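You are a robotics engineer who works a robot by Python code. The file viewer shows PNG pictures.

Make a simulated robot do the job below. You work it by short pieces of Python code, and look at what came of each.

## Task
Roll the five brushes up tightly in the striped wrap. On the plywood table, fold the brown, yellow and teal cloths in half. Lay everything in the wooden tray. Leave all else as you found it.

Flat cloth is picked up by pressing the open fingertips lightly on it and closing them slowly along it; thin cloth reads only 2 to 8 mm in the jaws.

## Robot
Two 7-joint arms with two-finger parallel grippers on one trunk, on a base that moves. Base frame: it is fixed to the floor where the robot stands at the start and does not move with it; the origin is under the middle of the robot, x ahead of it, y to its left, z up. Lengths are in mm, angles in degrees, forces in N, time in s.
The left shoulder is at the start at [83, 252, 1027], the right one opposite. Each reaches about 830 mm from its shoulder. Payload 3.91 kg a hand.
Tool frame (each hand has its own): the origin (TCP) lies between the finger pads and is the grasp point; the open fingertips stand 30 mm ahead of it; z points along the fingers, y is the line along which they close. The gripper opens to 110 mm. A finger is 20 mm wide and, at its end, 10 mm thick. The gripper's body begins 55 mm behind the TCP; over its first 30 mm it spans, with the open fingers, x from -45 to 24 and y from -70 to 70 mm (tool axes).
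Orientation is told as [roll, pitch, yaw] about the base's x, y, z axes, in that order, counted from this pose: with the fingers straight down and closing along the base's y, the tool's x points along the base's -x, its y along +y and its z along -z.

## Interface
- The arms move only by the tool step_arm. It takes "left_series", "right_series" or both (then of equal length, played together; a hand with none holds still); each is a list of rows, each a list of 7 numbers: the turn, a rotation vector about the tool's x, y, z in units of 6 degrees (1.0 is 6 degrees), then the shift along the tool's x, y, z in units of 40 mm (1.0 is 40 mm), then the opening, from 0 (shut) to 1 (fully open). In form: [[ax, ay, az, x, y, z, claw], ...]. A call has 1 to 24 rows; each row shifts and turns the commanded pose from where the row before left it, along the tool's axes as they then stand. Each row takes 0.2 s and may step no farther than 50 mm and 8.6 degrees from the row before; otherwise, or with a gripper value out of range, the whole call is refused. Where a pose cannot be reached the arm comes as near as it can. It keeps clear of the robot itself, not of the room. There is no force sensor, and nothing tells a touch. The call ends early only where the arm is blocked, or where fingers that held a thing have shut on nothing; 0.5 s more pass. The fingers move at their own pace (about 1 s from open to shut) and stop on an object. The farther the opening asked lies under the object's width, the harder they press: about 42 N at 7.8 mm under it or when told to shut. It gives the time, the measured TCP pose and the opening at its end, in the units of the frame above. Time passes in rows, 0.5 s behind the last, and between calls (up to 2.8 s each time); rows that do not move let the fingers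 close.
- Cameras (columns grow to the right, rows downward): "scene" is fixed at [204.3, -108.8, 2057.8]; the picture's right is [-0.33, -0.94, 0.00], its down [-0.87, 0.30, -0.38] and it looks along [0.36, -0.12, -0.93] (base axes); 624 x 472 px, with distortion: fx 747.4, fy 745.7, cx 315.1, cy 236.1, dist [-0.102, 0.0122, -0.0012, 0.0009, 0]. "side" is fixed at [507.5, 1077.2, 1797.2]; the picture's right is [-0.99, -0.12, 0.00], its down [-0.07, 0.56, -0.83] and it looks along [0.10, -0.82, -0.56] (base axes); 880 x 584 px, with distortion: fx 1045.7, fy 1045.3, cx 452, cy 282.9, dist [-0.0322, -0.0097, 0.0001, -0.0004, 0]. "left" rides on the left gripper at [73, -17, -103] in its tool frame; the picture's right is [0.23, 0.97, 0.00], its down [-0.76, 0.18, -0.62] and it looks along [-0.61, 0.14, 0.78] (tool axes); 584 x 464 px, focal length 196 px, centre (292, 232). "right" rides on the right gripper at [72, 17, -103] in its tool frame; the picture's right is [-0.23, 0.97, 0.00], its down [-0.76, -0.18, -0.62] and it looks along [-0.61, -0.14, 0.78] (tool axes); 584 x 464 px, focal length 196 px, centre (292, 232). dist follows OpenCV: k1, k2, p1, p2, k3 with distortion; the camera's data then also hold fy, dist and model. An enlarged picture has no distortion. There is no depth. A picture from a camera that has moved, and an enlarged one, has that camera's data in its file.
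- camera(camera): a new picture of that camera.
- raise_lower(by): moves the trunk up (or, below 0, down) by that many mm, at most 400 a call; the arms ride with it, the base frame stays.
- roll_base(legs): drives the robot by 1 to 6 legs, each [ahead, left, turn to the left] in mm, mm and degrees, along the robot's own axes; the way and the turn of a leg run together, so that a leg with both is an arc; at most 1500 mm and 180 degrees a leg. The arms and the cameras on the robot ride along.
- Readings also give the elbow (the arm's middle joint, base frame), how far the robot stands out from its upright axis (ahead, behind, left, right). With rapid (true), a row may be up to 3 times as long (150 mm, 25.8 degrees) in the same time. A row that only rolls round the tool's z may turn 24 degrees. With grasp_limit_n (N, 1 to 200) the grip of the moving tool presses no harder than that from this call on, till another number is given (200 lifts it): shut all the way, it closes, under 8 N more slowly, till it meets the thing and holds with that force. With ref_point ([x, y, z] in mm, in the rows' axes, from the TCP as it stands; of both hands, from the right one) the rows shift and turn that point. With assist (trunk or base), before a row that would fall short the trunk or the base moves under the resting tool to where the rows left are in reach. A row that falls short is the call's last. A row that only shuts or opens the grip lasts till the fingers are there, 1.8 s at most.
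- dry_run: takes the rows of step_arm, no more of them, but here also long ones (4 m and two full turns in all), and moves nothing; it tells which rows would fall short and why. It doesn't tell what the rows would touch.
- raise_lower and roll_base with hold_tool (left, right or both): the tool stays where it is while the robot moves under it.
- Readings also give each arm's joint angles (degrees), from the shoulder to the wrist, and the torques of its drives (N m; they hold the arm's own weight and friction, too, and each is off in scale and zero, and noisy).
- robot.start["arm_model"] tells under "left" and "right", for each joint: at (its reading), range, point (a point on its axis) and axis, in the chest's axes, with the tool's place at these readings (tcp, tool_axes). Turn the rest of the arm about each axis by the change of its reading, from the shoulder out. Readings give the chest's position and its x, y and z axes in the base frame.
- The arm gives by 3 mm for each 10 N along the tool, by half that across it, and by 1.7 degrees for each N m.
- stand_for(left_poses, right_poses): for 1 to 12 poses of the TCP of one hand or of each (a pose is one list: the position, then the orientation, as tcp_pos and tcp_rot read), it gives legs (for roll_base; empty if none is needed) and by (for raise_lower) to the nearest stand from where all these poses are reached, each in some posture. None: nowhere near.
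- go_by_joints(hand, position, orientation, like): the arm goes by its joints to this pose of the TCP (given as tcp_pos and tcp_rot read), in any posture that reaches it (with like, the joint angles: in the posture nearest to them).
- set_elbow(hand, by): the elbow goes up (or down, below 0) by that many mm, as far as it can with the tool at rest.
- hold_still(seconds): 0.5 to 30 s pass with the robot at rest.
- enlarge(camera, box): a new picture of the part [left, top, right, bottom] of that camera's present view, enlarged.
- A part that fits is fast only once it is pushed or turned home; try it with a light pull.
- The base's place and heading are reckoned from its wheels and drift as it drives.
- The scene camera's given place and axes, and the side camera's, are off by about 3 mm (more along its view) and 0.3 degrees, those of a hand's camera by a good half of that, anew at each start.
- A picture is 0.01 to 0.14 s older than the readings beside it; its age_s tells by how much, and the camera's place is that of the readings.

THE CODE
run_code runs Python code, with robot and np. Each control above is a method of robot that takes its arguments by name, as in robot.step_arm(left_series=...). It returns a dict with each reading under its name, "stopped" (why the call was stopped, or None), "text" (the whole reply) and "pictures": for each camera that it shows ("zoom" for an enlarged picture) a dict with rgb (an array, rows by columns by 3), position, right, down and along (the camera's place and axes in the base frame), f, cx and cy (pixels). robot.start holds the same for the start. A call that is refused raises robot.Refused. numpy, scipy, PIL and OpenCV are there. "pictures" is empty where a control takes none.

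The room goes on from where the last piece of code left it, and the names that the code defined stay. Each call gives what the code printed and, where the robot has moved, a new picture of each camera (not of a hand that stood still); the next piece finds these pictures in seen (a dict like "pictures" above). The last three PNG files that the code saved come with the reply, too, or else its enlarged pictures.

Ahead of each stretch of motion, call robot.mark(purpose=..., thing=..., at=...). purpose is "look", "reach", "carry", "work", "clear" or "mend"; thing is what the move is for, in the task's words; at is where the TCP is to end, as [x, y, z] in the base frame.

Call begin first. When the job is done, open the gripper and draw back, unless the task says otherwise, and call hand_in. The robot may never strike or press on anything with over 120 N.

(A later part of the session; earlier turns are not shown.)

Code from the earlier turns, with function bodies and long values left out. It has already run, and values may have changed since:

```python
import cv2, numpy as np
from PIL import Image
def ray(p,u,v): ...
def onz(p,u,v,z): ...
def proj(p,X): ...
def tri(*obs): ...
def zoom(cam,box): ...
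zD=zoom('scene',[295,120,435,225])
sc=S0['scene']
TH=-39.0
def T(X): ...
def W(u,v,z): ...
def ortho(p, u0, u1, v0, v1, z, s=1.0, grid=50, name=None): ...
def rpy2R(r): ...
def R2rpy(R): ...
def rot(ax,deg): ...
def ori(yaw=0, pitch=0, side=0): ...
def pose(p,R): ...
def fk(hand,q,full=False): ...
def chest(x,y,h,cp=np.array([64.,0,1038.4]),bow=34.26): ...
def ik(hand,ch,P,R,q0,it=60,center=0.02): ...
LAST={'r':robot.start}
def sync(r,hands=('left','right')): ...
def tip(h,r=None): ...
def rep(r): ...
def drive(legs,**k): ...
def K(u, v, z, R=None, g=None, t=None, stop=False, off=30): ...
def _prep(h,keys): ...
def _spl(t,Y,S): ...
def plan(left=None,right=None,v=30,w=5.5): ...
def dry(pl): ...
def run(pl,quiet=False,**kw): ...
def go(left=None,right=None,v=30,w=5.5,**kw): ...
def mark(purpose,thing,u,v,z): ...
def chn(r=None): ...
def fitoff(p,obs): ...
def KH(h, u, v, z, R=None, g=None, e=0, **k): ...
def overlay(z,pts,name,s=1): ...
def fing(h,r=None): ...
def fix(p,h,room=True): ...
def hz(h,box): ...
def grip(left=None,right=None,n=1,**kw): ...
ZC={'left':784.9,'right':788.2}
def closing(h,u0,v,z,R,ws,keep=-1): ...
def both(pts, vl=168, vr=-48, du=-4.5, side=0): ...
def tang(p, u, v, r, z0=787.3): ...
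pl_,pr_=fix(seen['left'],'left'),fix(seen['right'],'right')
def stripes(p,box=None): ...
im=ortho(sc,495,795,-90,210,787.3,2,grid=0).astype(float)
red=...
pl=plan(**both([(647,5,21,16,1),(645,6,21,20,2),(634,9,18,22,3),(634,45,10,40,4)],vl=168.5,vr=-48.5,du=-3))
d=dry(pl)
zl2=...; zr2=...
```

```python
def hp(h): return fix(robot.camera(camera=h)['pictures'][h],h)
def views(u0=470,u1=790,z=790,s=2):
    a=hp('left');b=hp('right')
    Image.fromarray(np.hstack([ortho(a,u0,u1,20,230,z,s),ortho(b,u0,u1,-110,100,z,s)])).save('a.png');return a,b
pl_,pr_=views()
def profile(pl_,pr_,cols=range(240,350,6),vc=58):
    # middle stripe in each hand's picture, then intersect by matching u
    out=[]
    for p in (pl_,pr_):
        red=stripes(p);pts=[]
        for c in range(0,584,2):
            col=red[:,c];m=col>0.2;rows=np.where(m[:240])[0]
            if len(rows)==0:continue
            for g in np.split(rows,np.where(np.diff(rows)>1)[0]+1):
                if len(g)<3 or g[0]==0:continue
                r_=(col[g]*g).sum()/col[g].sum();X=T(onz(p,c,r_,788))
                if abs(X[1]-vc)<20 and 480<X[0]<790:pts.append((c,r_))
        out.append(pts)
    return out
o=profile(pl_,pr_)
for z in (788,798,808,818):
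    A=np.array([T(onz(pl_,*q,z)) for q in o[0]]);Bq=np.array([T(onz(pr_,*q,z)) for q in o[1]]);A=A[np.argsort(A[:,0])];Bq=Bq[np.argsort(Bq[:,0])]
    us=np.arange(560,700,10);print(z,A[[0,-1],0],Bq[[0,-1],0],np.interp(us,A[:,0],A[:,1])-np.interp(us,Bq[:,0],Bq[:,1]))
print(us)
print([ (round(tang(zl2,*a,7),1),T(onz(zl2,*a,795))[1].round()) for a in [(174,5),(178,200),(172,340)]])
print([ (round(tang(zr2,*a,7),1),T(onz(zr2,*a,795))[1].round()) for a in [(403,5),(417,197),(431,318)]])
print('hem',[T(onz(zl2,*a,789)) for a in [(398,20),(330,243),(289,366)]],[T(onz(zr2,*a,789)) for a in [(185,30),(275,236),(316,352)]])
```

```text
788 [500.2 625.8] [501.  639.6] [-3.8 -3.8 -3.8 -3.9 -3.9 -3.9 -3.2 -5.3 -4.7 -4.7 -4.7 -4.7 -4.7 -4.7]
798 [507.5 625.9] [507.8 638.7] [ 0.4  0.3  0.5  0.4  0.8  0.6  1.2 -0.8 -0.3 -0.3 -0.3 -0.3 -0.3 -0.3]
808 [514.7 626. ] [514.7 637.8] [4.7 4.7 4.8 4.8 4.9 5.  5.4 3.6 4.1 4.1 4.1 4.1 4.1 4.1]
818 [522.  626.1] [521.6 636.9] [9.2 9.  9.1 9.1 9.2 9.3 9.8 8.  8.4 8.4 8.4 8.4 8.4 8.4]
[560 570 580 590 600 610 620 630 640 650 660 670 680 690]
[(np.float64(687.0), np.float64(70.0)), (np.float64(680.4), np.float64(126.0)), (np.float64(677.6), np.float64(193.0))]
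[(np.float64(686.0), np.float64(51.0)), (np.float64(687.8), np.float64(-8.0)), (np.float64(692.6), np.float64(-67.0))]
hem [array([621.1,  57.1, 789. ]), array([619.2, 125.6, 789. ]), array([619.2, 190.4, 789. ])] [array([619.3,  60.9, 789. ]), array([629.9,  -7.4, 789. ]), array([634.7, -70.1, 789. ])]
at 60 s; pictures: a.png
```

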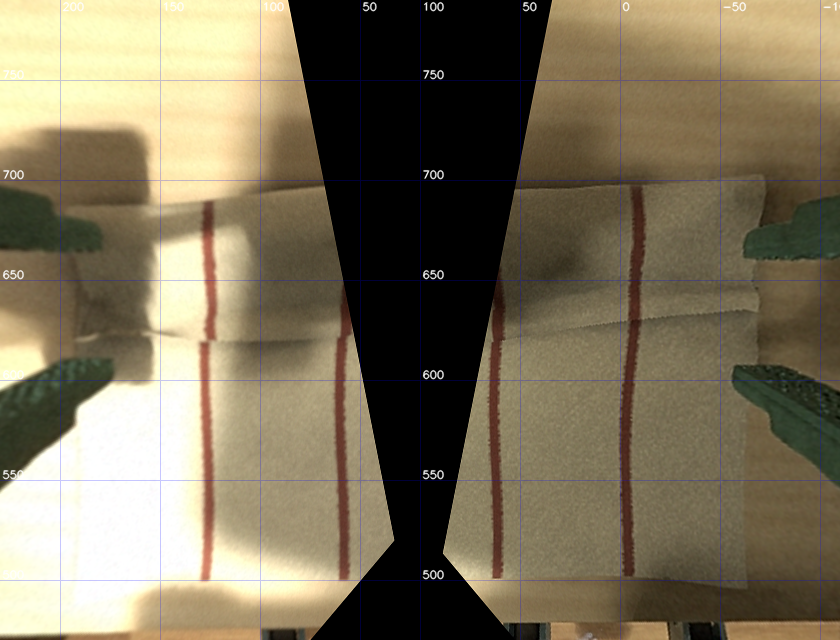

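```python
def ikpath(hand,ch,keys,q=None,verbose=True):
    q=np.array(LAST['r'][hand+'_joint angles'] if q is None else q,float);out=[]
    for k in keys:
        q,e1,e2,el=ik(hand,ch,k['p']-k['R'][:,2]*30,k['R'],q,40);out.append((q.copy(),e1,e2,T(el)))
        if verbose:print(hand[0],T(k['p']).round(0),q.round(0),round(e1),round(e2),T(el).round(0))
    return out
for su,sv in [(120,55),(70,55)]:
    b=W(su,sv,0);ch=chest(b[0],b[1],TH);print(su,sv)
    for h,vv,yaw,sd_ in (('left',118,90,20),('right',8,-90,-20)):
        ikpath(h,ch,[KH(h,uu,vv,790,ori(yaw,p,sd_)) for uu,p in [(680,0),(690,-30),(690,-45),(680,30),(660,60),(660,80),(560,60)]])
```

```text
120 55
l [685. 124. 784.] [118.  30. -88.  89. -85.  72. -33.] 0 0 [502. 447. 997.]
l [695. 124. 784.] [119.  12. -93.  47. -57.  96. -50.] 0 0 [531. 348. 997.]
l [695. 124. 784.] [ 122.   -5. -145.   16.   -4.  109.  -65.] 9 2 [530. 262. 992.]
l [685. 124. 784.] [ 125.   37. -102.  113. -122.   54.   -7.] 0 0 [ 483.  485. 1023.]
l [665. 124. 784.] [ 100.   44.  -86.  127. -162.   63.   -7.] 13 8 [438. 516. 920.]
l [665. 124. 784.] [  23.  -21.   -8.  125. -162.   42. -125.] 1 1 [170. 184. 718.]
l [565. 124. 784.] [  13.  -21.   -9.  142. -162.   67. -115.] 12 10 [117. 183. 728.]
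r [693.   6. 785.] [115.  26. -83.  86. -88.  75. -32.] 0 0 [ 509. -317.  983.]
r [703.   6. 785.] [119.   7. -92.  40. -59.  98. -51.] 0 0 [ 533. -209.  995.]
r [703.   6. 785.] [ 123.   -7. -145.   16.   -3.  108.  -64.] 15 4 [ 528. -142.  993.]
r [693.   6. 785.] [ 126.   33. -103.  111. -122.   54.   -6.] 0 0 [ 494. -356. 1027.]
r [673.   6. 785.] [ 129.   34. -118.  125. -162.   64.   20.] 27 8 [ 492. -360. 1037.]
r [673.   6. 785.] [ 146.   -5. -145.  123. -162.   88.   65.] 30 14 [ 516. -148. 1126.]
r [573.   6. 785.] [ 153.   -4. -145.  141. -162.   82.   74.] 8 6 [ 501. -154. 1166.]
70 55
l [685. 124. 784.] [119.  24. -88.  74. -82.  74. -42.] 0 0 [465. 415. 999.]
l [695. 124. 784.] [119.  -2. -90.  14. -63. 103. -65.] 10 3 [480. 263. 996.]
l [695. 124. 784.] [ 122.   -5. -143.   12.   -7.  106.  -65.] 36 9 [479. 261. 990.]
l [685. 124. 784.] [ 125.   34. -102.  102. -116.   50.  -16.] 0 0 [ 443.  468. 1024.]
l [665. 124. 784.] [  93.   41.  -77.  118. -162.   58.  -15.] 15 5 [385. 503. 893.]
l [665. 124. 784.] [  33.  -21.   -5.  116. -162.   42. -124.] 1 1 [171. 185. 717.]
l [565. 124. 784.] [  24.  -21.   -6.  136. -162.   70. -113.] 7 10 [124. 185. 717.]
r [693.   6. 785.] [116.  20. -83.  70. -85.  77. -42.] 0 0 [ 471. -283.  987.]
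r [703.   6. 785.] [119.  -6. -85.  10. -68. 104. -65.] 21 3 [ 477. -132.  998.]
r [703.   6. 785.] [117.  -5. -84.  10. -62. 112. -59.] 54 7 [ 477. -139.  990.]
r [693.   6. 785.] [ 118.   31.  -92.   99. -118.   56.  -19.] 0 0 [ 449. -343.  993.]
r [673.   6. 785.] [ 101.   38.  -85.  115. -162.   61.   -9.] 26 6 [ 408. -379.  917.]
r [673.   6. 785.] [  34.  -21.   -6.  113. -162.   40. -124.] 3 2 [178. -75. 717.]
r [573.   6. 785.] [  25.  -20.   -8.  133. -162.   69. -111.] 8 12 [132. -77. 716.]
at 60 s; pictures: none, as the robot has not moved
```

```python
mark('reach','rolled bundle in the striped wrap',634,174,853)
r=drive([[-77,84,0]],hold_tool='both')
pl_,pr_=views()
```

```text
left tip [639.4 175.2 822.6] w 39.8 err [0. 0. 0.] [0. 0. 0.] elb [ 508.  466. 1085.] q [137, 33, -103, 112, -92, 79, -10]
right tip [643.4 -49.  828.7] w 39.6 err [0. 0. 0.] [0. 0. 0.] elb [ 516. -341. 1003.] q [119, 31, -80, 110, -102, 96, -12]
t 62.7 chest [ 201.4   58.6 1037.7]
base [138.6  60.2   0. ] -39.1 [550.0, 320.0, 470.0, 470.0]
at 63 s; pictures: scene, side, a.png
```

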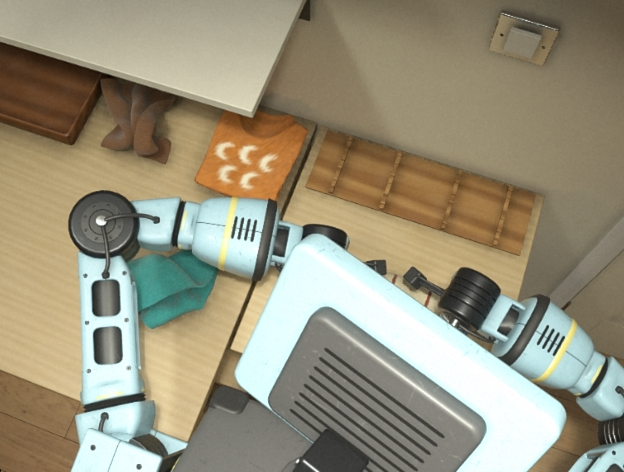

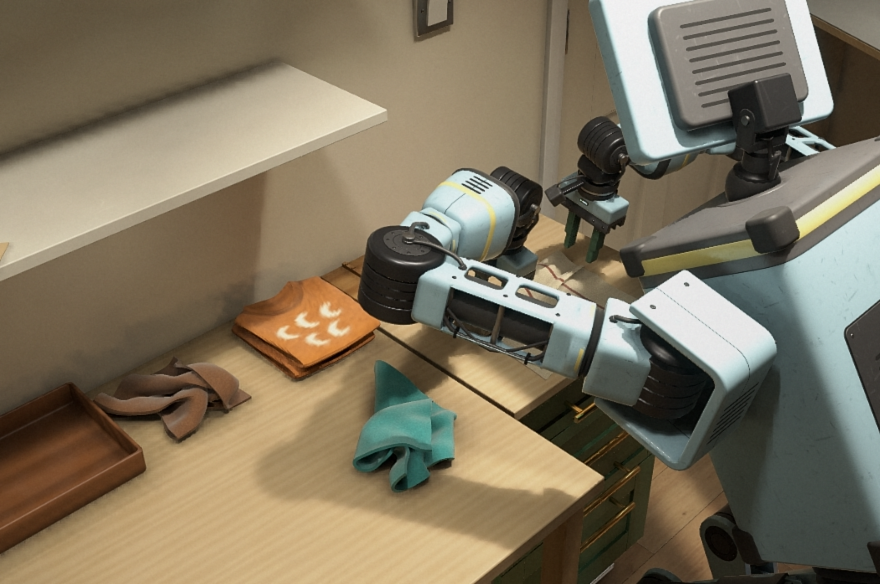

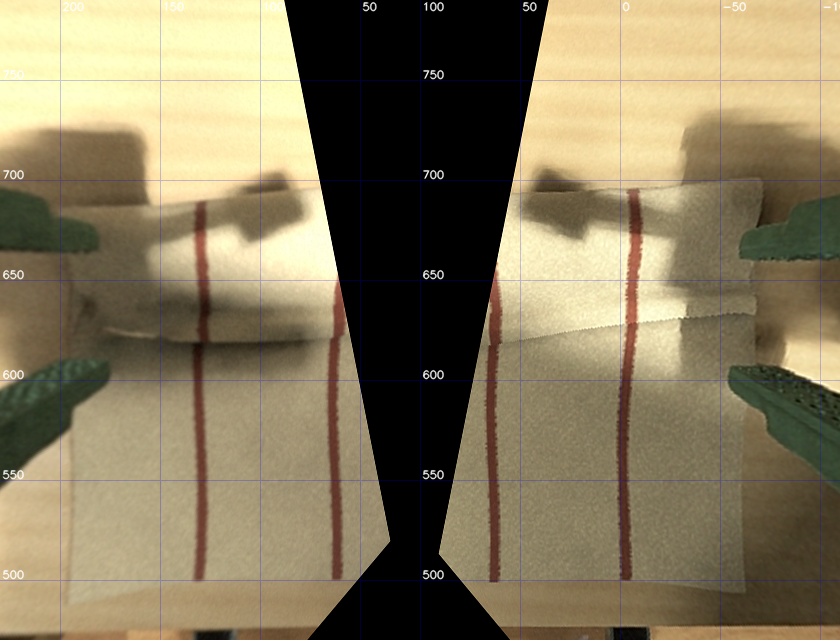

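```python
SL=15
def two(pts,vl=129,vr=-3,du=7,side=SL): return both(pts,vl,vr,du,side)
pl=plan(left=[KH('left',652,140,ZC['left']+36,ori(90,3,11),64,t=4),KH('left',658,129,ZC['left']+18,ori(90,0,SL),64,t=3),KH('left',658,129,ZC['left']+6,t=3)],
        right=[KH('right',657,-15,ZC['right']+36,ori(-90,3,-11),64,t=4),KH('right',665,-3,ZC['right']+18,ori(-90,0,-SL),64,t=3),KH('right',665,-3,ZC['right']+6,t=3)])
d=dry(pl)
if 'every row' in d['text']:
    mark('reach','bundle in the striped wrap',663,142,814);run(pl)
    zl2=hz('left',[170,0,450,260]);zr2=hz('right',[140,0,420,260])
```

```text
dry 10 rows: every row is in reach
left tip [663.  134.2 784.3] w 63.7 err [-0.4 -0.6 -0.2] [ 0.2  0.  -0. ] elb [ 517.  460. 1033.] q [126, 32, -98, 99, -83, 70, -24]
right tip [678.   -4.6 789.3] w 63.7 err [ 0.1  0.3 -0.1] [-0.2  0.  -0.1] elb [ 519. -322.  962.] q [111, 28, -76, 94, -95, 85, -26]
t 65.0 chest [ 201.4   58.6 1037.7]
at 65 s; pictures: scene, right, left, side, 124_zoom.png, 125_zoom.png
```

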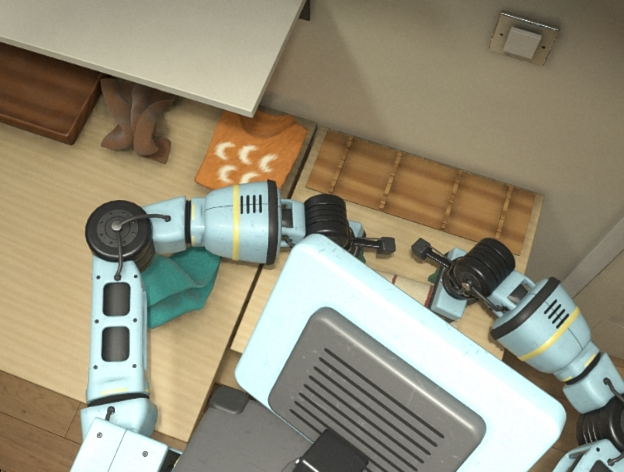

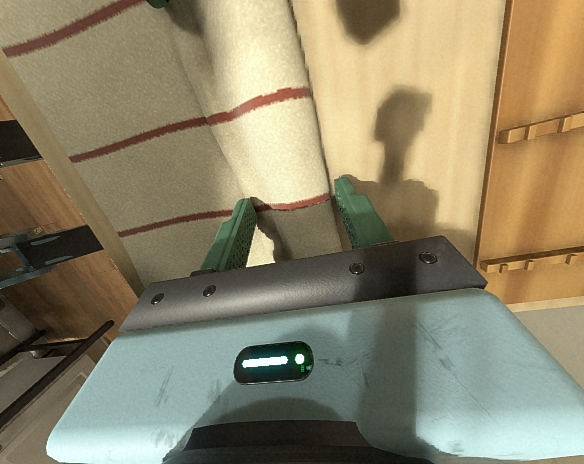

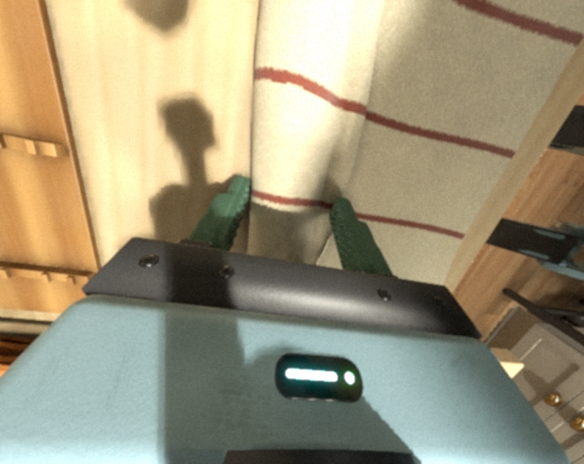

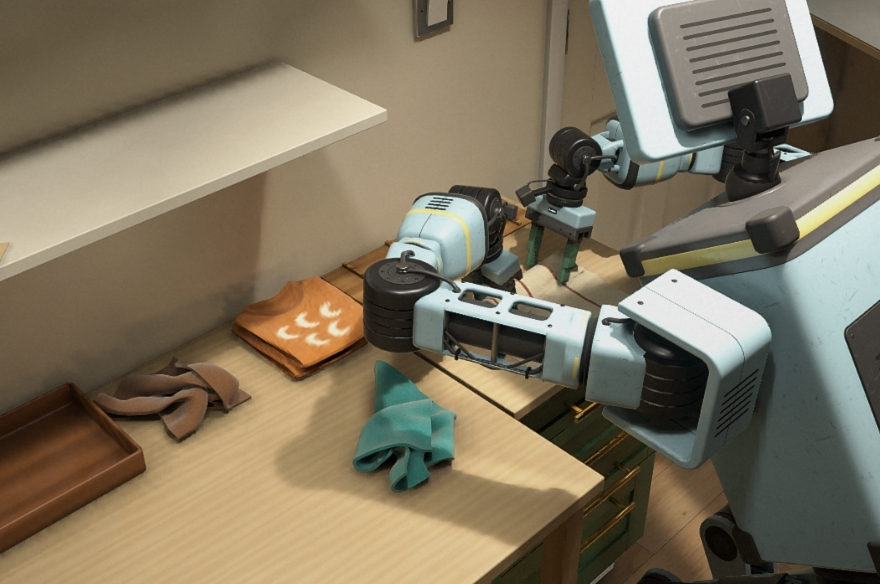

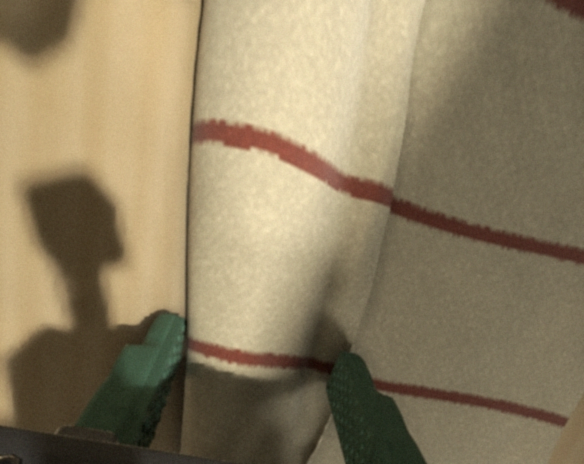

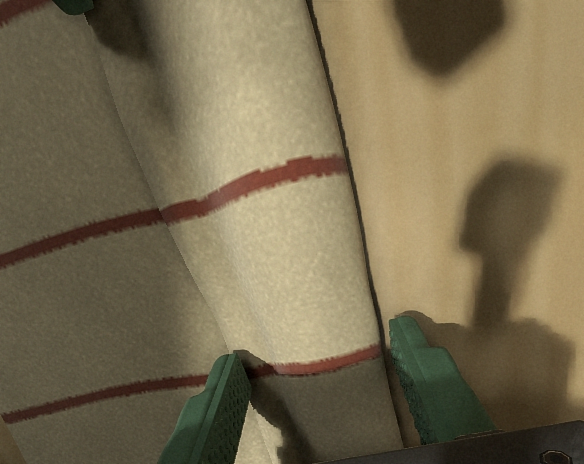

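```python
def stripe_pts(p,seed,thr=0.16):
    red=stripes(p);m=(red>thr).astype(np.uint8);n,lab=cv2.connectedComponents(m);l=lab[seed[1],seed[0]];pts=[]
    for c in np.unique(np.where(lab==l)[1]):
        g=np.where(lab[:,c]==l)[0];pts.append((c,(red[g,c]*g).sum()/red[g,c].sum()))
    return pts
def prof2(a,sa,b,sb,step=8):
    A=stripe_pts(a,sa);Bq=stripe_pts(b,sb);Bq=Bq[::2];out=[]
    for q in A[::step]:
        best=min((tri((a,*q),(b,*w))[1][0]+0*w[0],w) for w in Bq[::1]);X=T(tri((a,*q),(b,*best[1]))[0]);out.append(X)
    return np.array(out)
print(T(zl2['position']),T(zr2['position']))
print(prof2(zl2,(290,152),zr2,(260,182),10))
```

```text
[674.2  93.  937.7] [681.4  33.9 941.4]
[[691.7  61.1 801.6]
 [690.1  60.4 803.3]
 [687.5  60.4 805.9]
 [684.4  60.7 806.4]
 [681.2  60.7 808.3]
 [678.2  61.1 811.8]
 [675.2  61.  812.8]
 [672.2  61.2 813.5]
 [669.3  60.9 812.5]
 [665.8  61.3 810.3]
 [662.5  61.6 809.7]
 [659.   61.9 808.7]
 [655.6  61.9 806.9]
 [651.5  62.1 804.1]
 [646.4  62.5 798.9]
 [642.4  62.2 796.7]
 [637.9  61.6 793.6]
 [634.5  61.8 795. ]
 [630.9  61.9 795.7]
 [626.9  62.1 795.5]
 [620.3  63.3 790.7]
 [616.9  63.6 792.2]
 [612.7  64.  792.1]
 [608.6  64.2 792.1]
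 [604.4  64.4 792.2]
 [599.5  64.4 791.2]
 [595.5  64.4 791.7]
 [591.8  64.6 792.5]
 [587.3  64.5 792.3]
 [583.8  64.2 793. ]
 [579.1  64.5 792.5]
 [574.6  64.4 792.5]
 [570.2  64.1 792.6]
 [565.8  63.9 792.3]
 [561.2  63.6 792.3]
 [557.6  63.4 792.9]
 [553.2  63.2 793.2]
 [549.2  63.1 793.3]
 [547.1  63.  794.1]]
at 65 s; pictures: none, as the robot has not moved
```

```python
ws=[64,58,52,47,42,37,32,27,22]
L=[KH('left',658+(64-max(w,28))/2,129,ZC['left']+5.5,None,w,t=1) for w in ws[1:]]
Rr=[KH('right',664.5+(64-max(w,28))/2,-3,ZC['right']+5.5,None,w,t=1) for w in ws[1:]]
mark('work','bundle in the striped wrap',681,142,813)
go(left=L,right=Rr,grasp_limit_n=10)
zl2=hz('left',[170,0,450,260]);zr2=hz('right',[140,0,420,260])
```

```text
left tip [681.3 134.3 785.9] w 29.2 err [-0.2 -0.4  1.9] [-0.  -0.1  0. ] elb [ 521.  453. 1031.] q [126, 30, -97, 94, -82, 70, -27]
right tip [695.1  -4.6 790. ] w 31.1 err [-0.3  0.2  1.1] [-0.1 -0.1 -0.1] elb [ 523. -314.  964.] q [111, 26, -76, 90, -95, 85, -28]
t 67.7 chest [ 200.8   58.5 1037.8]
at 69 s; pictures: scene, right, left, side, 128_zoom.png, 129_zoom.png
```

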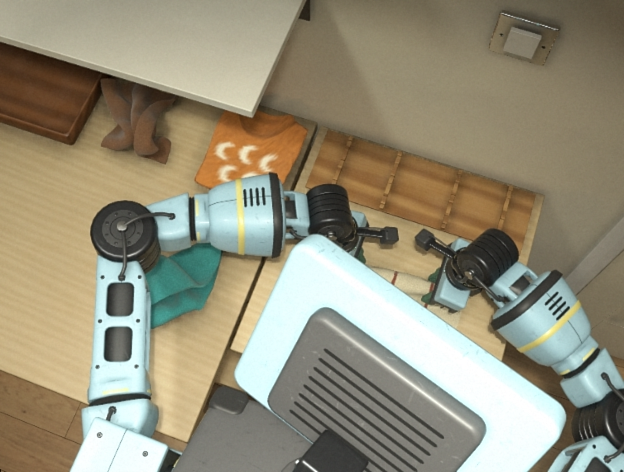

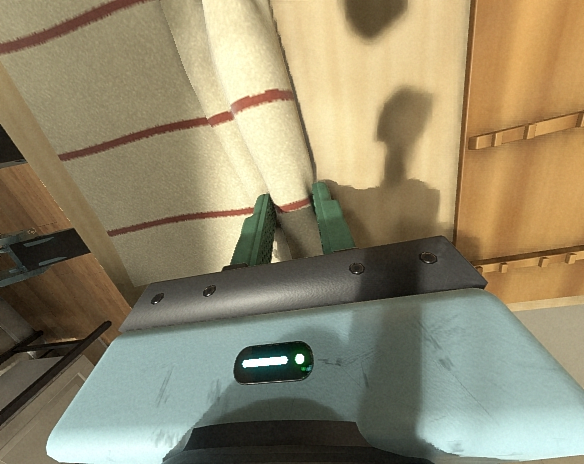

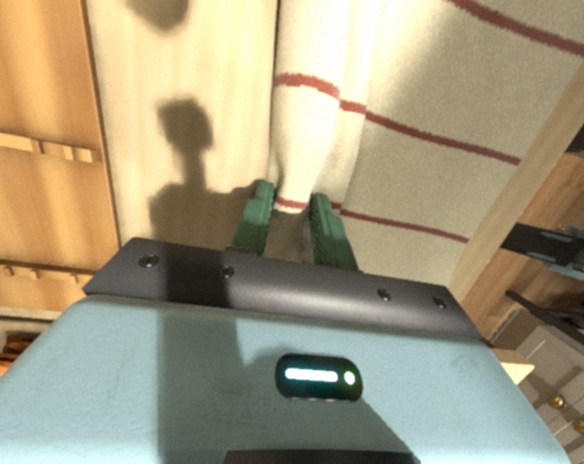

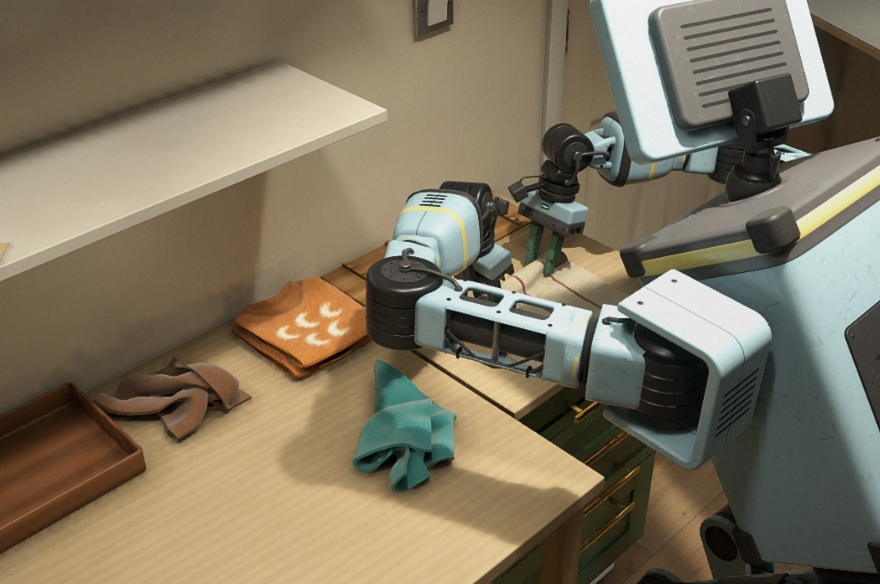

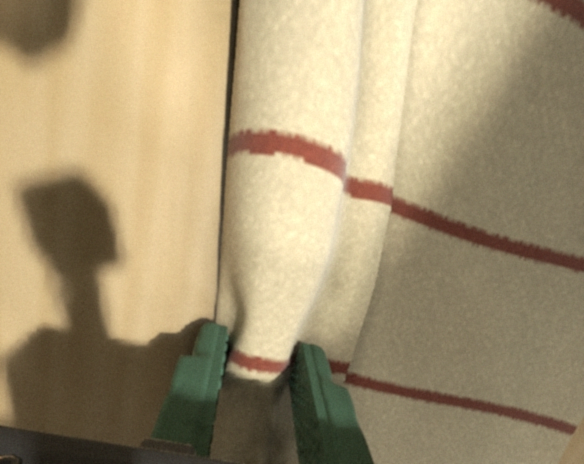

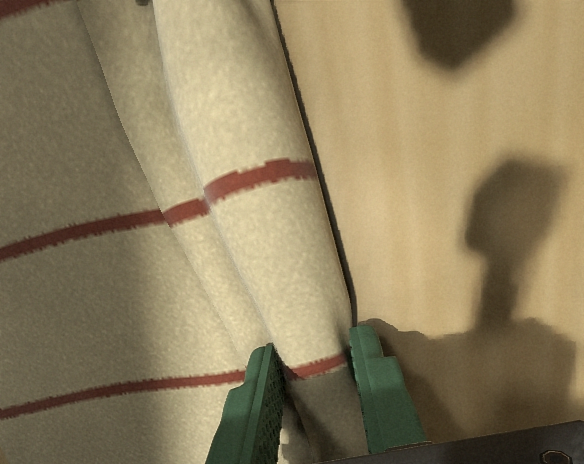

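```python
pr=prof2(zl2,(290,150),zr2,(260,180),12);print(pr[:16][:,[0,2]].T)
def RP(h,cu,cz,pitch,e,g,t,v=None,side=None,stop=False):
    # fingertips e past the roll's centre (cu, cz above the cloth), in the plane across the roll
    s=SL if side is None else side;a=np.radians(pitch)
    v=VV[h] if v is None else v
    return KH(h,cu+e*np.sin(a),v,ZC[h]+cz-e*np.cos(a),ori(90,pitch,s) if h=='left' else ori(-90,pitch,-s),g,t=t,stop=stop)
VV={'left':129,'right':-3}
def depth(pitch,e,w,side=SL):
    a=np.radians(pitch);return (e+10*np.sin(np.radians(side)))*np.cos(a)+(w/2+10*np.cos(0))*abs(np.sin(a))
ks={}
for h,u0 in (('left',676),('right',682.5)):
    ks[h]=[]
    for p in (12,25,38,50):
        a=np.radians(p);cz=depth(p,8,30)+4.2;cu=u0-25+25*np.cos(a)-11*np.sin(a)+p*0.16
        ks[h].append(RP(h,cu,cz,p,8,22,2.5));print(h,p,round(cu,1),round(cz,1))
pl=plan(**ks);d=dry(pl)
if 'every row' in d['text']:
    mark('work','bundle in the striped wrap',655,142,815);run(pl)
    zl2=hz('left',[170,0,450,260]);zr2=hz('right',[140,0,420,260])
```

```text
[[698.9 697.1 693.4 689.7 686.6 683.1 679.3 675.6 671.8 668.2]
 [800.5 802.8 808.4 813.7 816.  817.3 816.5 815.5 815.6 815.2]]
left 12 675.1 19.8
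left 25 673.0 24.4
left 38 670.0 27.9
left 50 666.6 30.2
right 12 681.6 19.8
right 25 679.5 24.4
right 38 676.5 27.9
right 50 673.1 30.2
dry 8 rows: every row is in reach
STOPPED stopped in row 5 (left hand): the held thing left the tool; the commanded pose is now the measured one
left tip [682.  134.5 796. ] w 21.4 err [12.4 -0.3 -0.5] [ 0.1 22.   0.1] elb [ 504.  484. 1043.] q [129, 36, -103, 117, -119, 61, -3]
right tip [696.   -5.  800.9] w 20.5 err [12.3 -0.2 -0.6] [ 0.  21.8 -0. ] elb [ 502. -355.  961.] q [110, 34, -80, 113, -124, 75, -14]
t 73.5 chest [ 201.5   58.5 1038. ]
Traceback (most recent call last):
  File "code46", line 19, in <module>
    mark('work','bundle in the striped wrap',655,142,815);run(pl)
                                                          ~~~^^^^
  File "code12", line 58, in run
    rep(r);sync(r,list(pl));raise Exception('stopped: '+str(r['stopped']))
                            ^^^^^^^^^^^^^^^^^^^^^^^^^^^^^^^^^^^^^^^^^^^^^^
Exception: stopped: stopped in row 5 (left hand): the held thing left the tool; the commanded pose is now the measured one
at 74 s; pictures: scene, right, left, side
```

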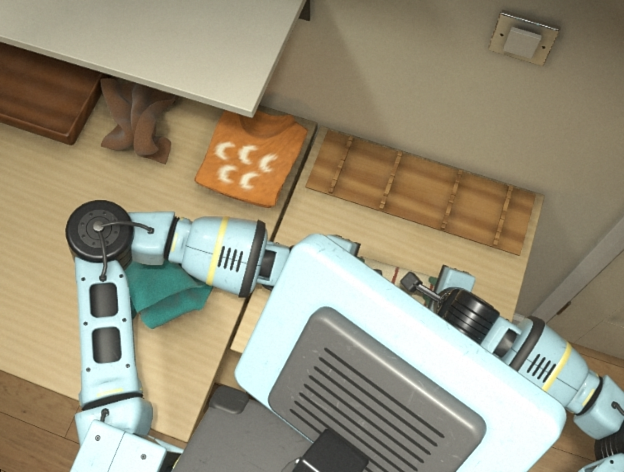

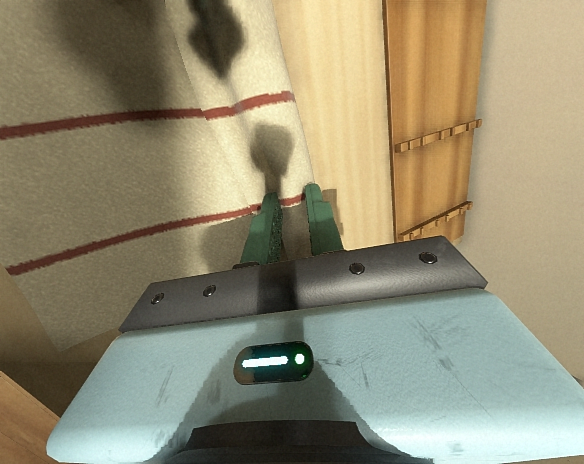

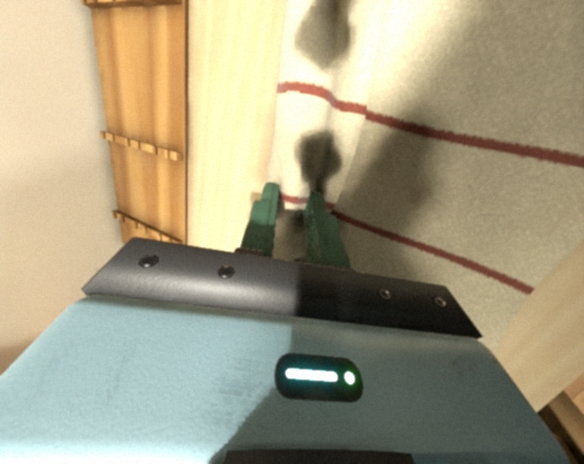

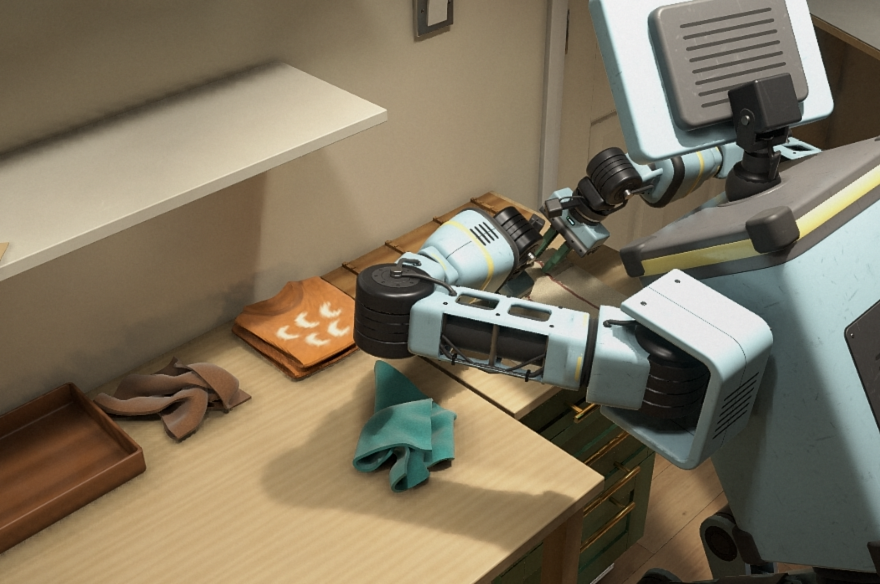

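```python
zl2=hz('left',[190,20,430,250]);zr2=hz('right',[150,20,390,250])
sl=zoom('side',[460,210,640,330])
```

```text
at 74 s; pictures: 134_zoom.png, 135_zoom.png, 136_zoom.png
```

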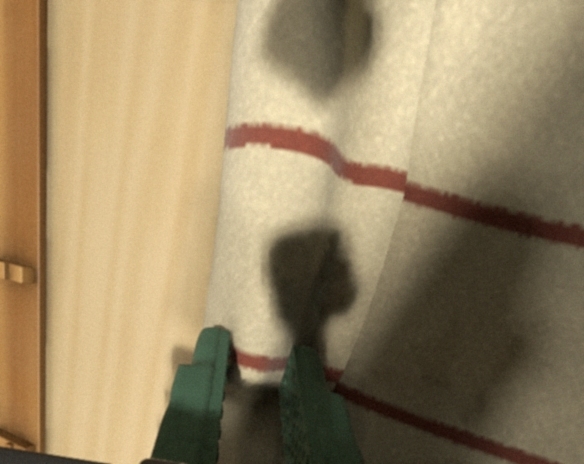

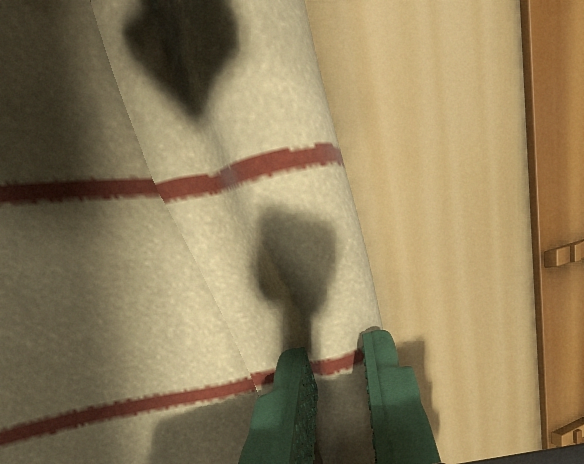

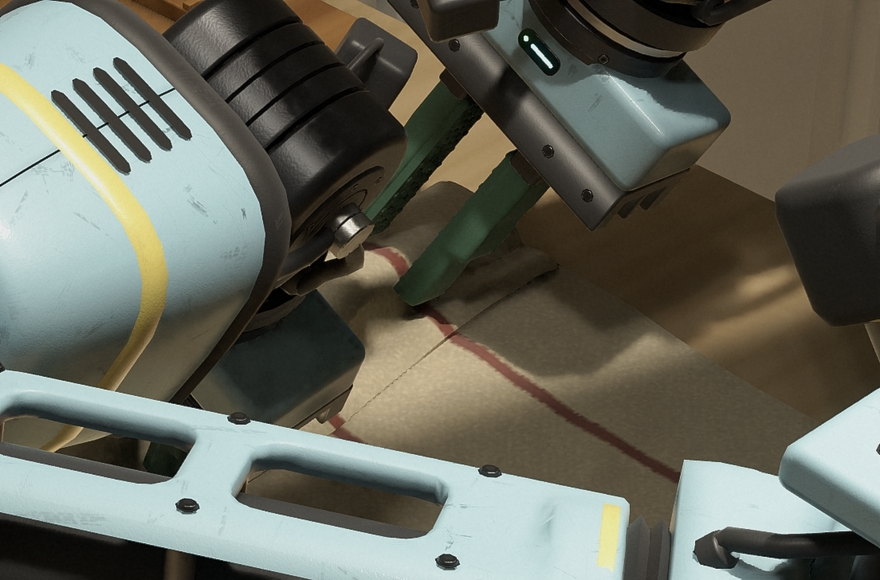

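```python
def profile2(a,b,v=62,thr=0.16):
    # middle stripe: for each point of the left picture find the height where the right picture shows the stripe too
    def pts(p):
        red=stripes(p);m=(red>thr).astype(np.uint8);n,lab,stt,cen=cv2.connectedComponentsWithStats(m);out=[]
        for l in range(1,n):
            if stt[l,4]<60:continue
            q=[]
            for c in np.unique(np.where(lab==l)[1]):
                g=np.where(lab[:,c]==l)[0];q.append((c,(red[g,c]*g).sum()/red[g,c].sum()))
            vs=np.array([T(onz(p,*x,797)) for x in q[::10]])
            if abs(np.median(vs[:,1])-v)<25 and np.ptp(vs[:,1])<40 and stt[l,3]<stt[l,2]*1.5:out+=q
        return out
    A=pts(a);Bq=pts(b);ra=np.array([ray(a,*q)[1] for q in A]);rb=np.array([ray(b,*q)[1] for q in Bq]);oa=np.array(a['position']);ob=np.array(b['position'])
    res=[]
    for d in ra[::5]:
        n=np.cross(d,ob-oa);n/=np.linalg.norm(n);e=abs(rb@n);j=e.argmin()
        if e[j]>0.004:continue
        t=np.linalg.lstsq(np.array([d,-rb[j]]).T,ob-oa,rcond=None)[0];res.append(T(oa+d*t[0]))
    return np.array(res)
pr=profile2(zl2,zr2);print(pr[::2].T)
print(T(zl2['position']),T(zr2['position']))
print('hem',[T(onz(zl2,*a,790)) for a in [(434,5),(406,185),(340,385)]],[T(onz(zr2,*a,790)) for a in [(91,5),(158,188),(255,383)]])
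print('rear',[(round(tang(zl2,*a,11)+11,1),T(onz(zl2,*a,800))[1].round()) for a in [(236,5),(225,138),(205,320)]],[(round(tang(zr2,*a,11)+11,1),T(onz(zr2,*a,800))[1].round()) for a in [(303,5),(341,152),(380,320)]])
pl_,pr_=views()
```

```text
[[695.8 689.5 686.  682.6 679.7 676.2 673.3 670.6 668.1 665.7 662.6 660.1 656.6 653.3 650.2 647.1 644.1 640.4 637.1 634.1 631.  628.  624.9 621.9
  619.  616.1 613.4 610.6 608.  605.3 602.5]
 [ 61.7  61.7  61.8  61.4  61.8  61.9  61.8  61.9  61.8  62.   63.1  62.9  63.4  63.2  63.3  63.3  63.4  65.4  66.   66.1  66.3  66.6  67.   67.5
   67.8  67.8  68.   68.4  68.5  68.6  68.9]
 [810.4 816.2 816.5 817.  816.  816.8 816.5 815.2 813.6 811.2 799.3 795.7 796.2 796.9 796.9 796.5 794.5 793.4 793.5 793.3 793.1 792.9 793.5 792.6
  793.1 792.7 793.7 793.6 794.2 794.2 793.6]]
[621.3  93.9 940.3] [628.   32.8 942.8]
hem [array([652.2,  19.2, 790. ]), array([644.1,  62.8, 790. ]), array([644.6, 130.7, 790. ])] [array([641.9, 109.8, 790. ]), array([642.8,  65.4, 790. ]), array([653.4,  -3.7, 790. ])]
rear [(np.float64(708.7), np.float64(25.0)), (np.float64(705.1), np.float64(60.0)), (np.float64(701.1), np.float64(121.0))] [(np.float64(699.6), np.float64(104.0)), (np.float64(703.1), np.float64(65.0)), (np.float64(706.5), np.float64(7.0))]
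at 74 s; pictures: a.png
```

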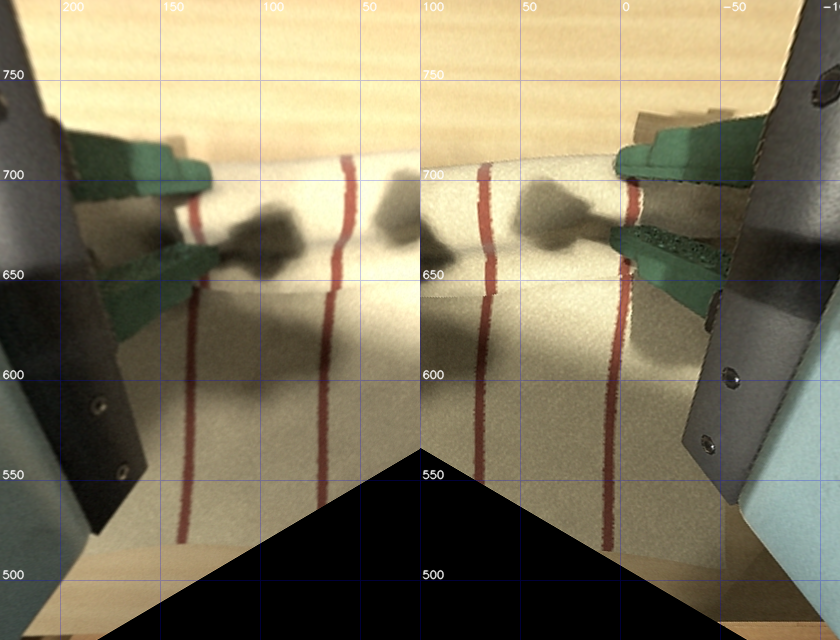

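```python
DU=7
pl=plan(**two([(682,27,20,16,2),(694,32,6,12,3),(695,25,0,12,2),(695,20.5,0,12,3)],vl=127,vr=-2,du=DU))
d=dry(pl)
if 'every row' in d['text']:
    mark('mend','bundle in the striped wrap',700,140,828);r=run(pl)
    print(r['left_joint torques'],r['right_joint torques'])
    zl2=hz('left',[190,20,430,250]);zr2=hz('right',[150,20,390,250])
    pr=profile2(zl2,zr2);print(pr[:36:2,[0,2]].T)
```

```text
dry 10 rows: every row is in reach
left tip [700.1 132.2 799.5] w 10.1 err [-0.3 -0.5  0.5] [-0.1  0.1 -0. ] elb [ 525.  442. 1038.] q [127, 28, -96, 90, -80, 72, -31]
right tip [714.7  -3.4 804. ] w 11.3 err [-0.2  0.3  0.1] [ 0.1 -0.2  0.1] elb [ 528. -303.  974.] q [113, 24, -75, 84, -93, 86, -32]
t 76.2 chest [ 201.3   58.5 1038. ]
[20.0, 1.28, 7.71, -1.77, 0.12, -0.19, 0.26] [19.99, -0.31, 8.88, 1.89, 0.13, -0.21, -0.03]
[[708.4 705.2 702.2 699.6 696.4 693.5 689.8 686.7 683.7 680.1 677.1 661.5 659.5 655.8 651.4 643.1 640.3 635.7]
 [801.6 806.1 809.1 813.1 812.2 813.2 810.9 811.9 812.9 811.6 812.4 788.8 794.4 794.8 793.6 786.2 789.8 789.3]]
at 76 s; pictures: scene, right, left, side, 141_zoom.png, 142_zoom.png
```

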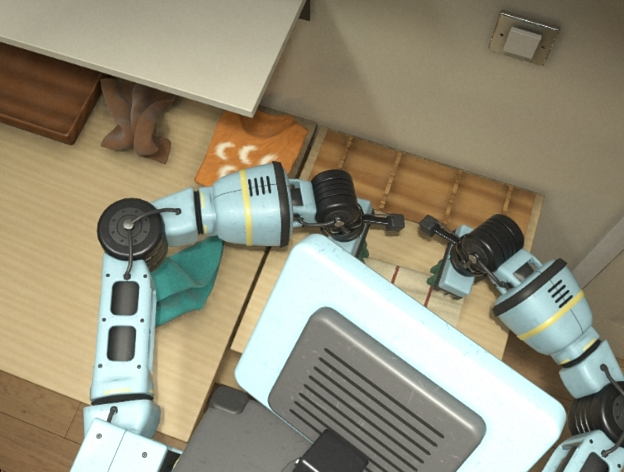

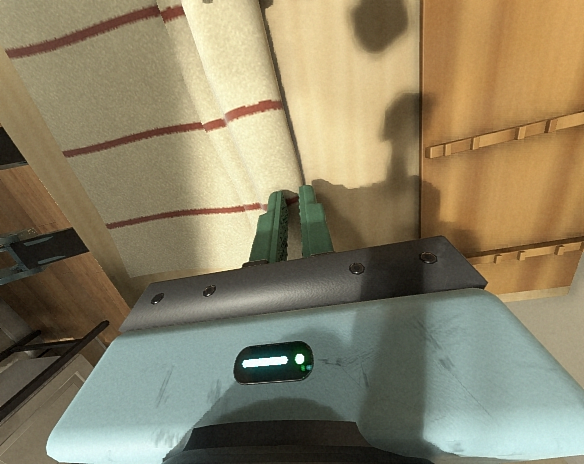

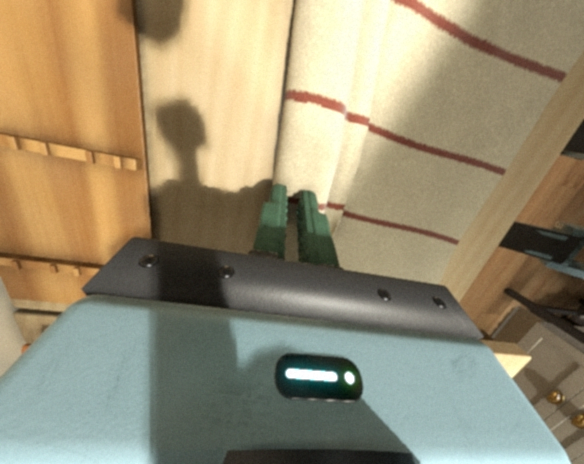

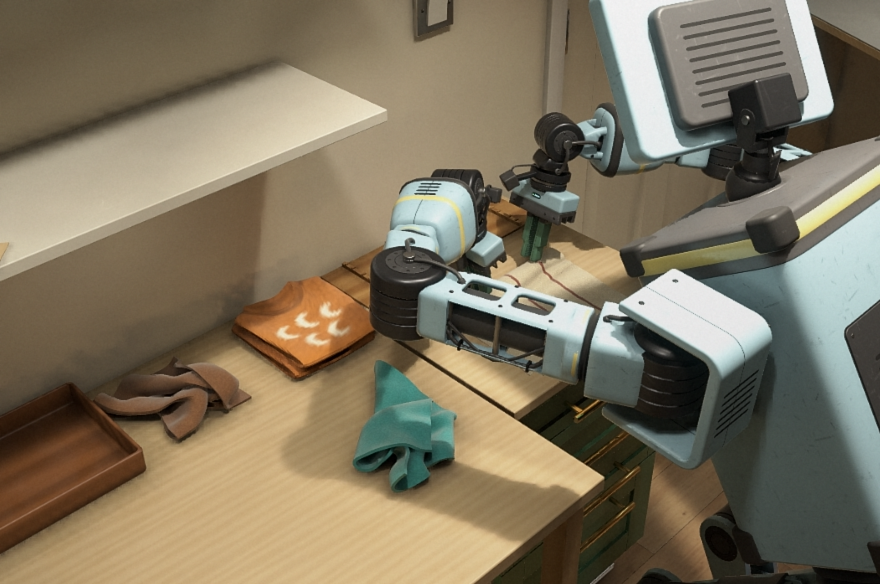

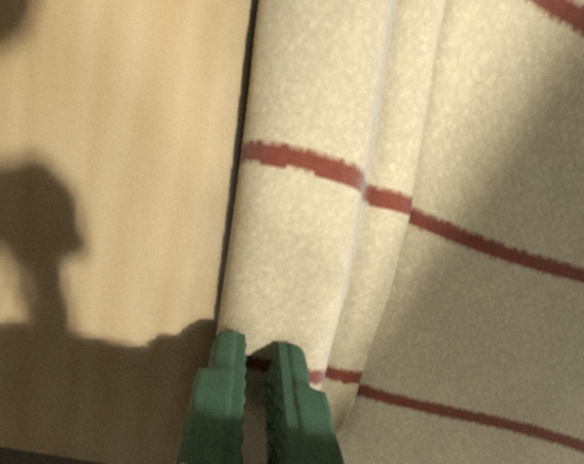

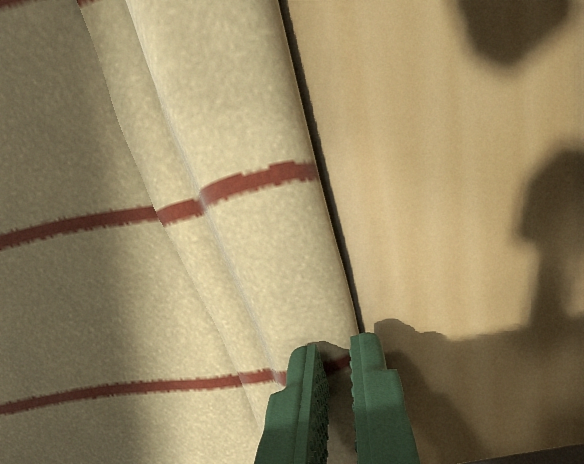

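```python
def look2():
    global zl2,zr2
    zl2=hz('left',[190,20,430,250]);zr2=hz('right',[150,20,390,250])
    try:
        pr=profile2(zl2,zr2);print(pr[:40:2,[0,2]].T)
    except Exception as e:print(e)
mark('work','striped wrap',668,140,825)
r=go(**two([(693,18,0,12,2),(663,18,0,12,7)],vl=127,vr=-2,du=DU))
print(r['left_joint torques'],r['right_joint torques']);look2()
```

```text
left tip [668.5 132.7 796.6] w 10.1 err [0.2 0.  0.1] [-0.1  0.1 -0. ] elb [ 518.  457. 1042.] q [128, 31, -98, 98, -81, 70, -25]
right tip [682.9  -3.4 801.5] w 11.5 err [-0.2  0.3  0.1] [ 0.1 -0.3  0.1] elb [ 521. -321.  969.] q [112, 27, -75, 93, -94, 86, -26]
t 78.3 chest [ 201.3   58.5 1037.9]
[19.53, 1.75, 7.93, -1.59, 0.15, -0.17, 0.27] [18.6, 0.07, 8.83, 1.69, 0.17, -0.28, -0.02]
[[691.7 688.6 685.6 682.7 679.8 676.8 673.8 670.9 668.2 665.  661.8 657.9 654.4 650.8 648.2 634.5 633.4 629.6 625.1 620.9]
 [804.5 807.2 808.8 809.5 811.5 810.6 810.7 813.5 815.  813.7 812.6 809.2 808.1 807.1 808.8 780.2 790.8 791.4 790.4 790.1]]
at 79 s; pictures: scene, right, left, side, 145_zoom.png, 146_zoom.png
```

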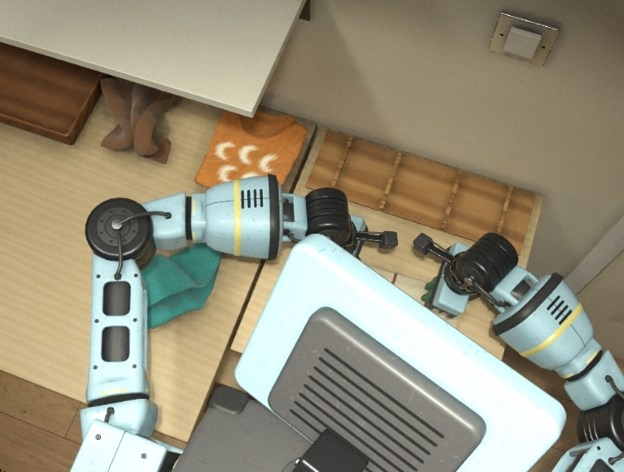

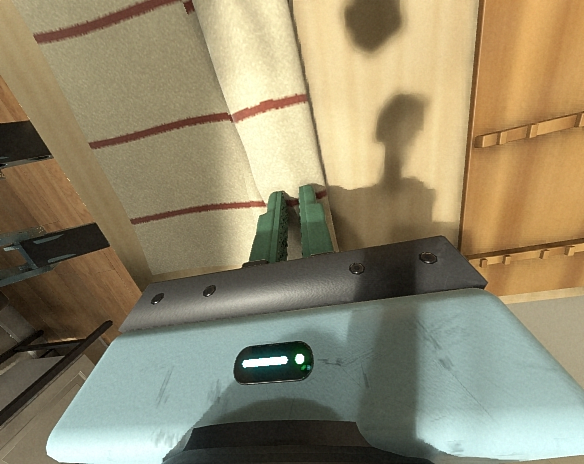

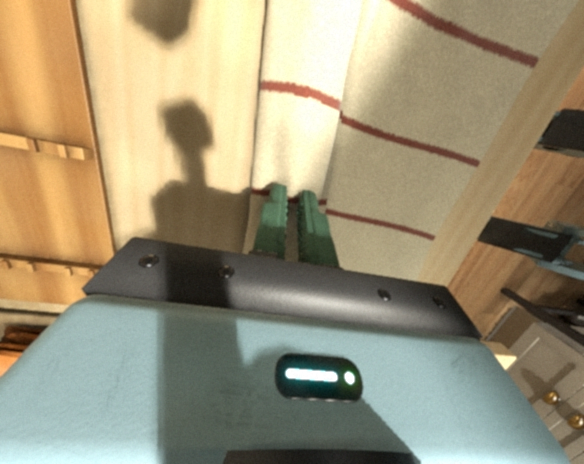

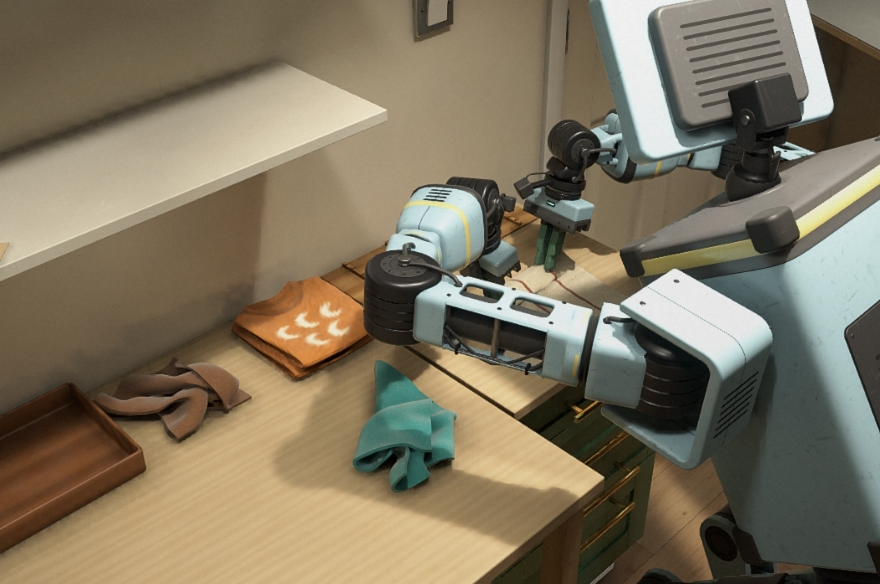

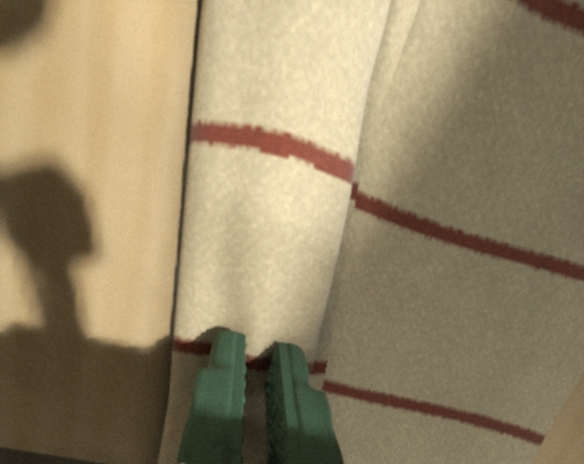

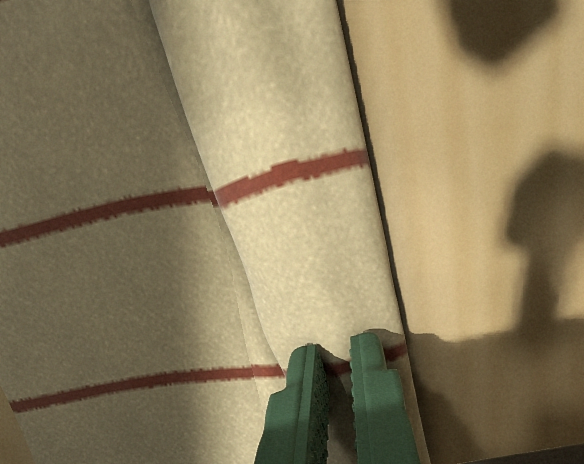

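```python
def edge(p,u,v,r,sgn,z0=790):
    o,d=ray(p,u,v);o=T(o);d=T(d);n=np.array([-d[2],d[0]]);n/=np.linalg.norm(n)
    if n[0]*sgn<0:n=-n
    return round(float((n@np.array([o[0],o[2]])-r-n[1]*(z0+r))/n[0]+sgn*r),1),round(float(T(onz(p,u,v,z0+r))[1]))
print(T(zl2['position']),T(zr2['position']))
print('L rear',[edge(zl2,*a,10,1) for a in [(203,5),(191,130),(175,345),(162,455)]],'front',[edge(zl2,*a,10,-1) for a in [(390,5),(353,178),(326,368)]])
print('R rear',[edge(zr2,*a,10,1) for a in [(337,5),(367,157),(403,348),(421,445)]],'front',[edge(zr2,*a,10,-1) for a in [(152,5),(220,198),(284,372)]])
print('hem',T(onz(zl2,413,30,790)),T(onz(zl2,385,100,790)),T(onz(zr2,232,270,790)),T(onz(zr2,258,372,790)))
print('tail',T(onz(zl2,541,440,790)),T(onz(zr2,13,406,790)))
sl=zoom('side',[490,230,620,320])
a=zoom('left',[230,160,350,260]);b=zoom('right',[240,160,360,260])
```

```text
[679.8  92.3 950.3] [685.5  33.8 953.8]
L rear [(699.4, 32), (698.2, 61), (693.7, 128), (692.5, 175)] front [(647.9, 19), (644.9, 61), (635.2, 125)]
R rear [(691.8, 100), (693.3, 62), (695.3, -2), (696.5, -45)] front [(639.1, 113), (642.4, 62), (647.5, -2)]
hem [636.4  17.3 790. ] [638.9  35.9 790. ] [635.7  39.  790. ] [633.6  -2.4 790. ]
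tail [520.9 139.6 790. ] [516.1   5.3 790. ]
at 79 s; pictures: 148_zoom.png, 149_zoom.png, 150_zoom.png
```

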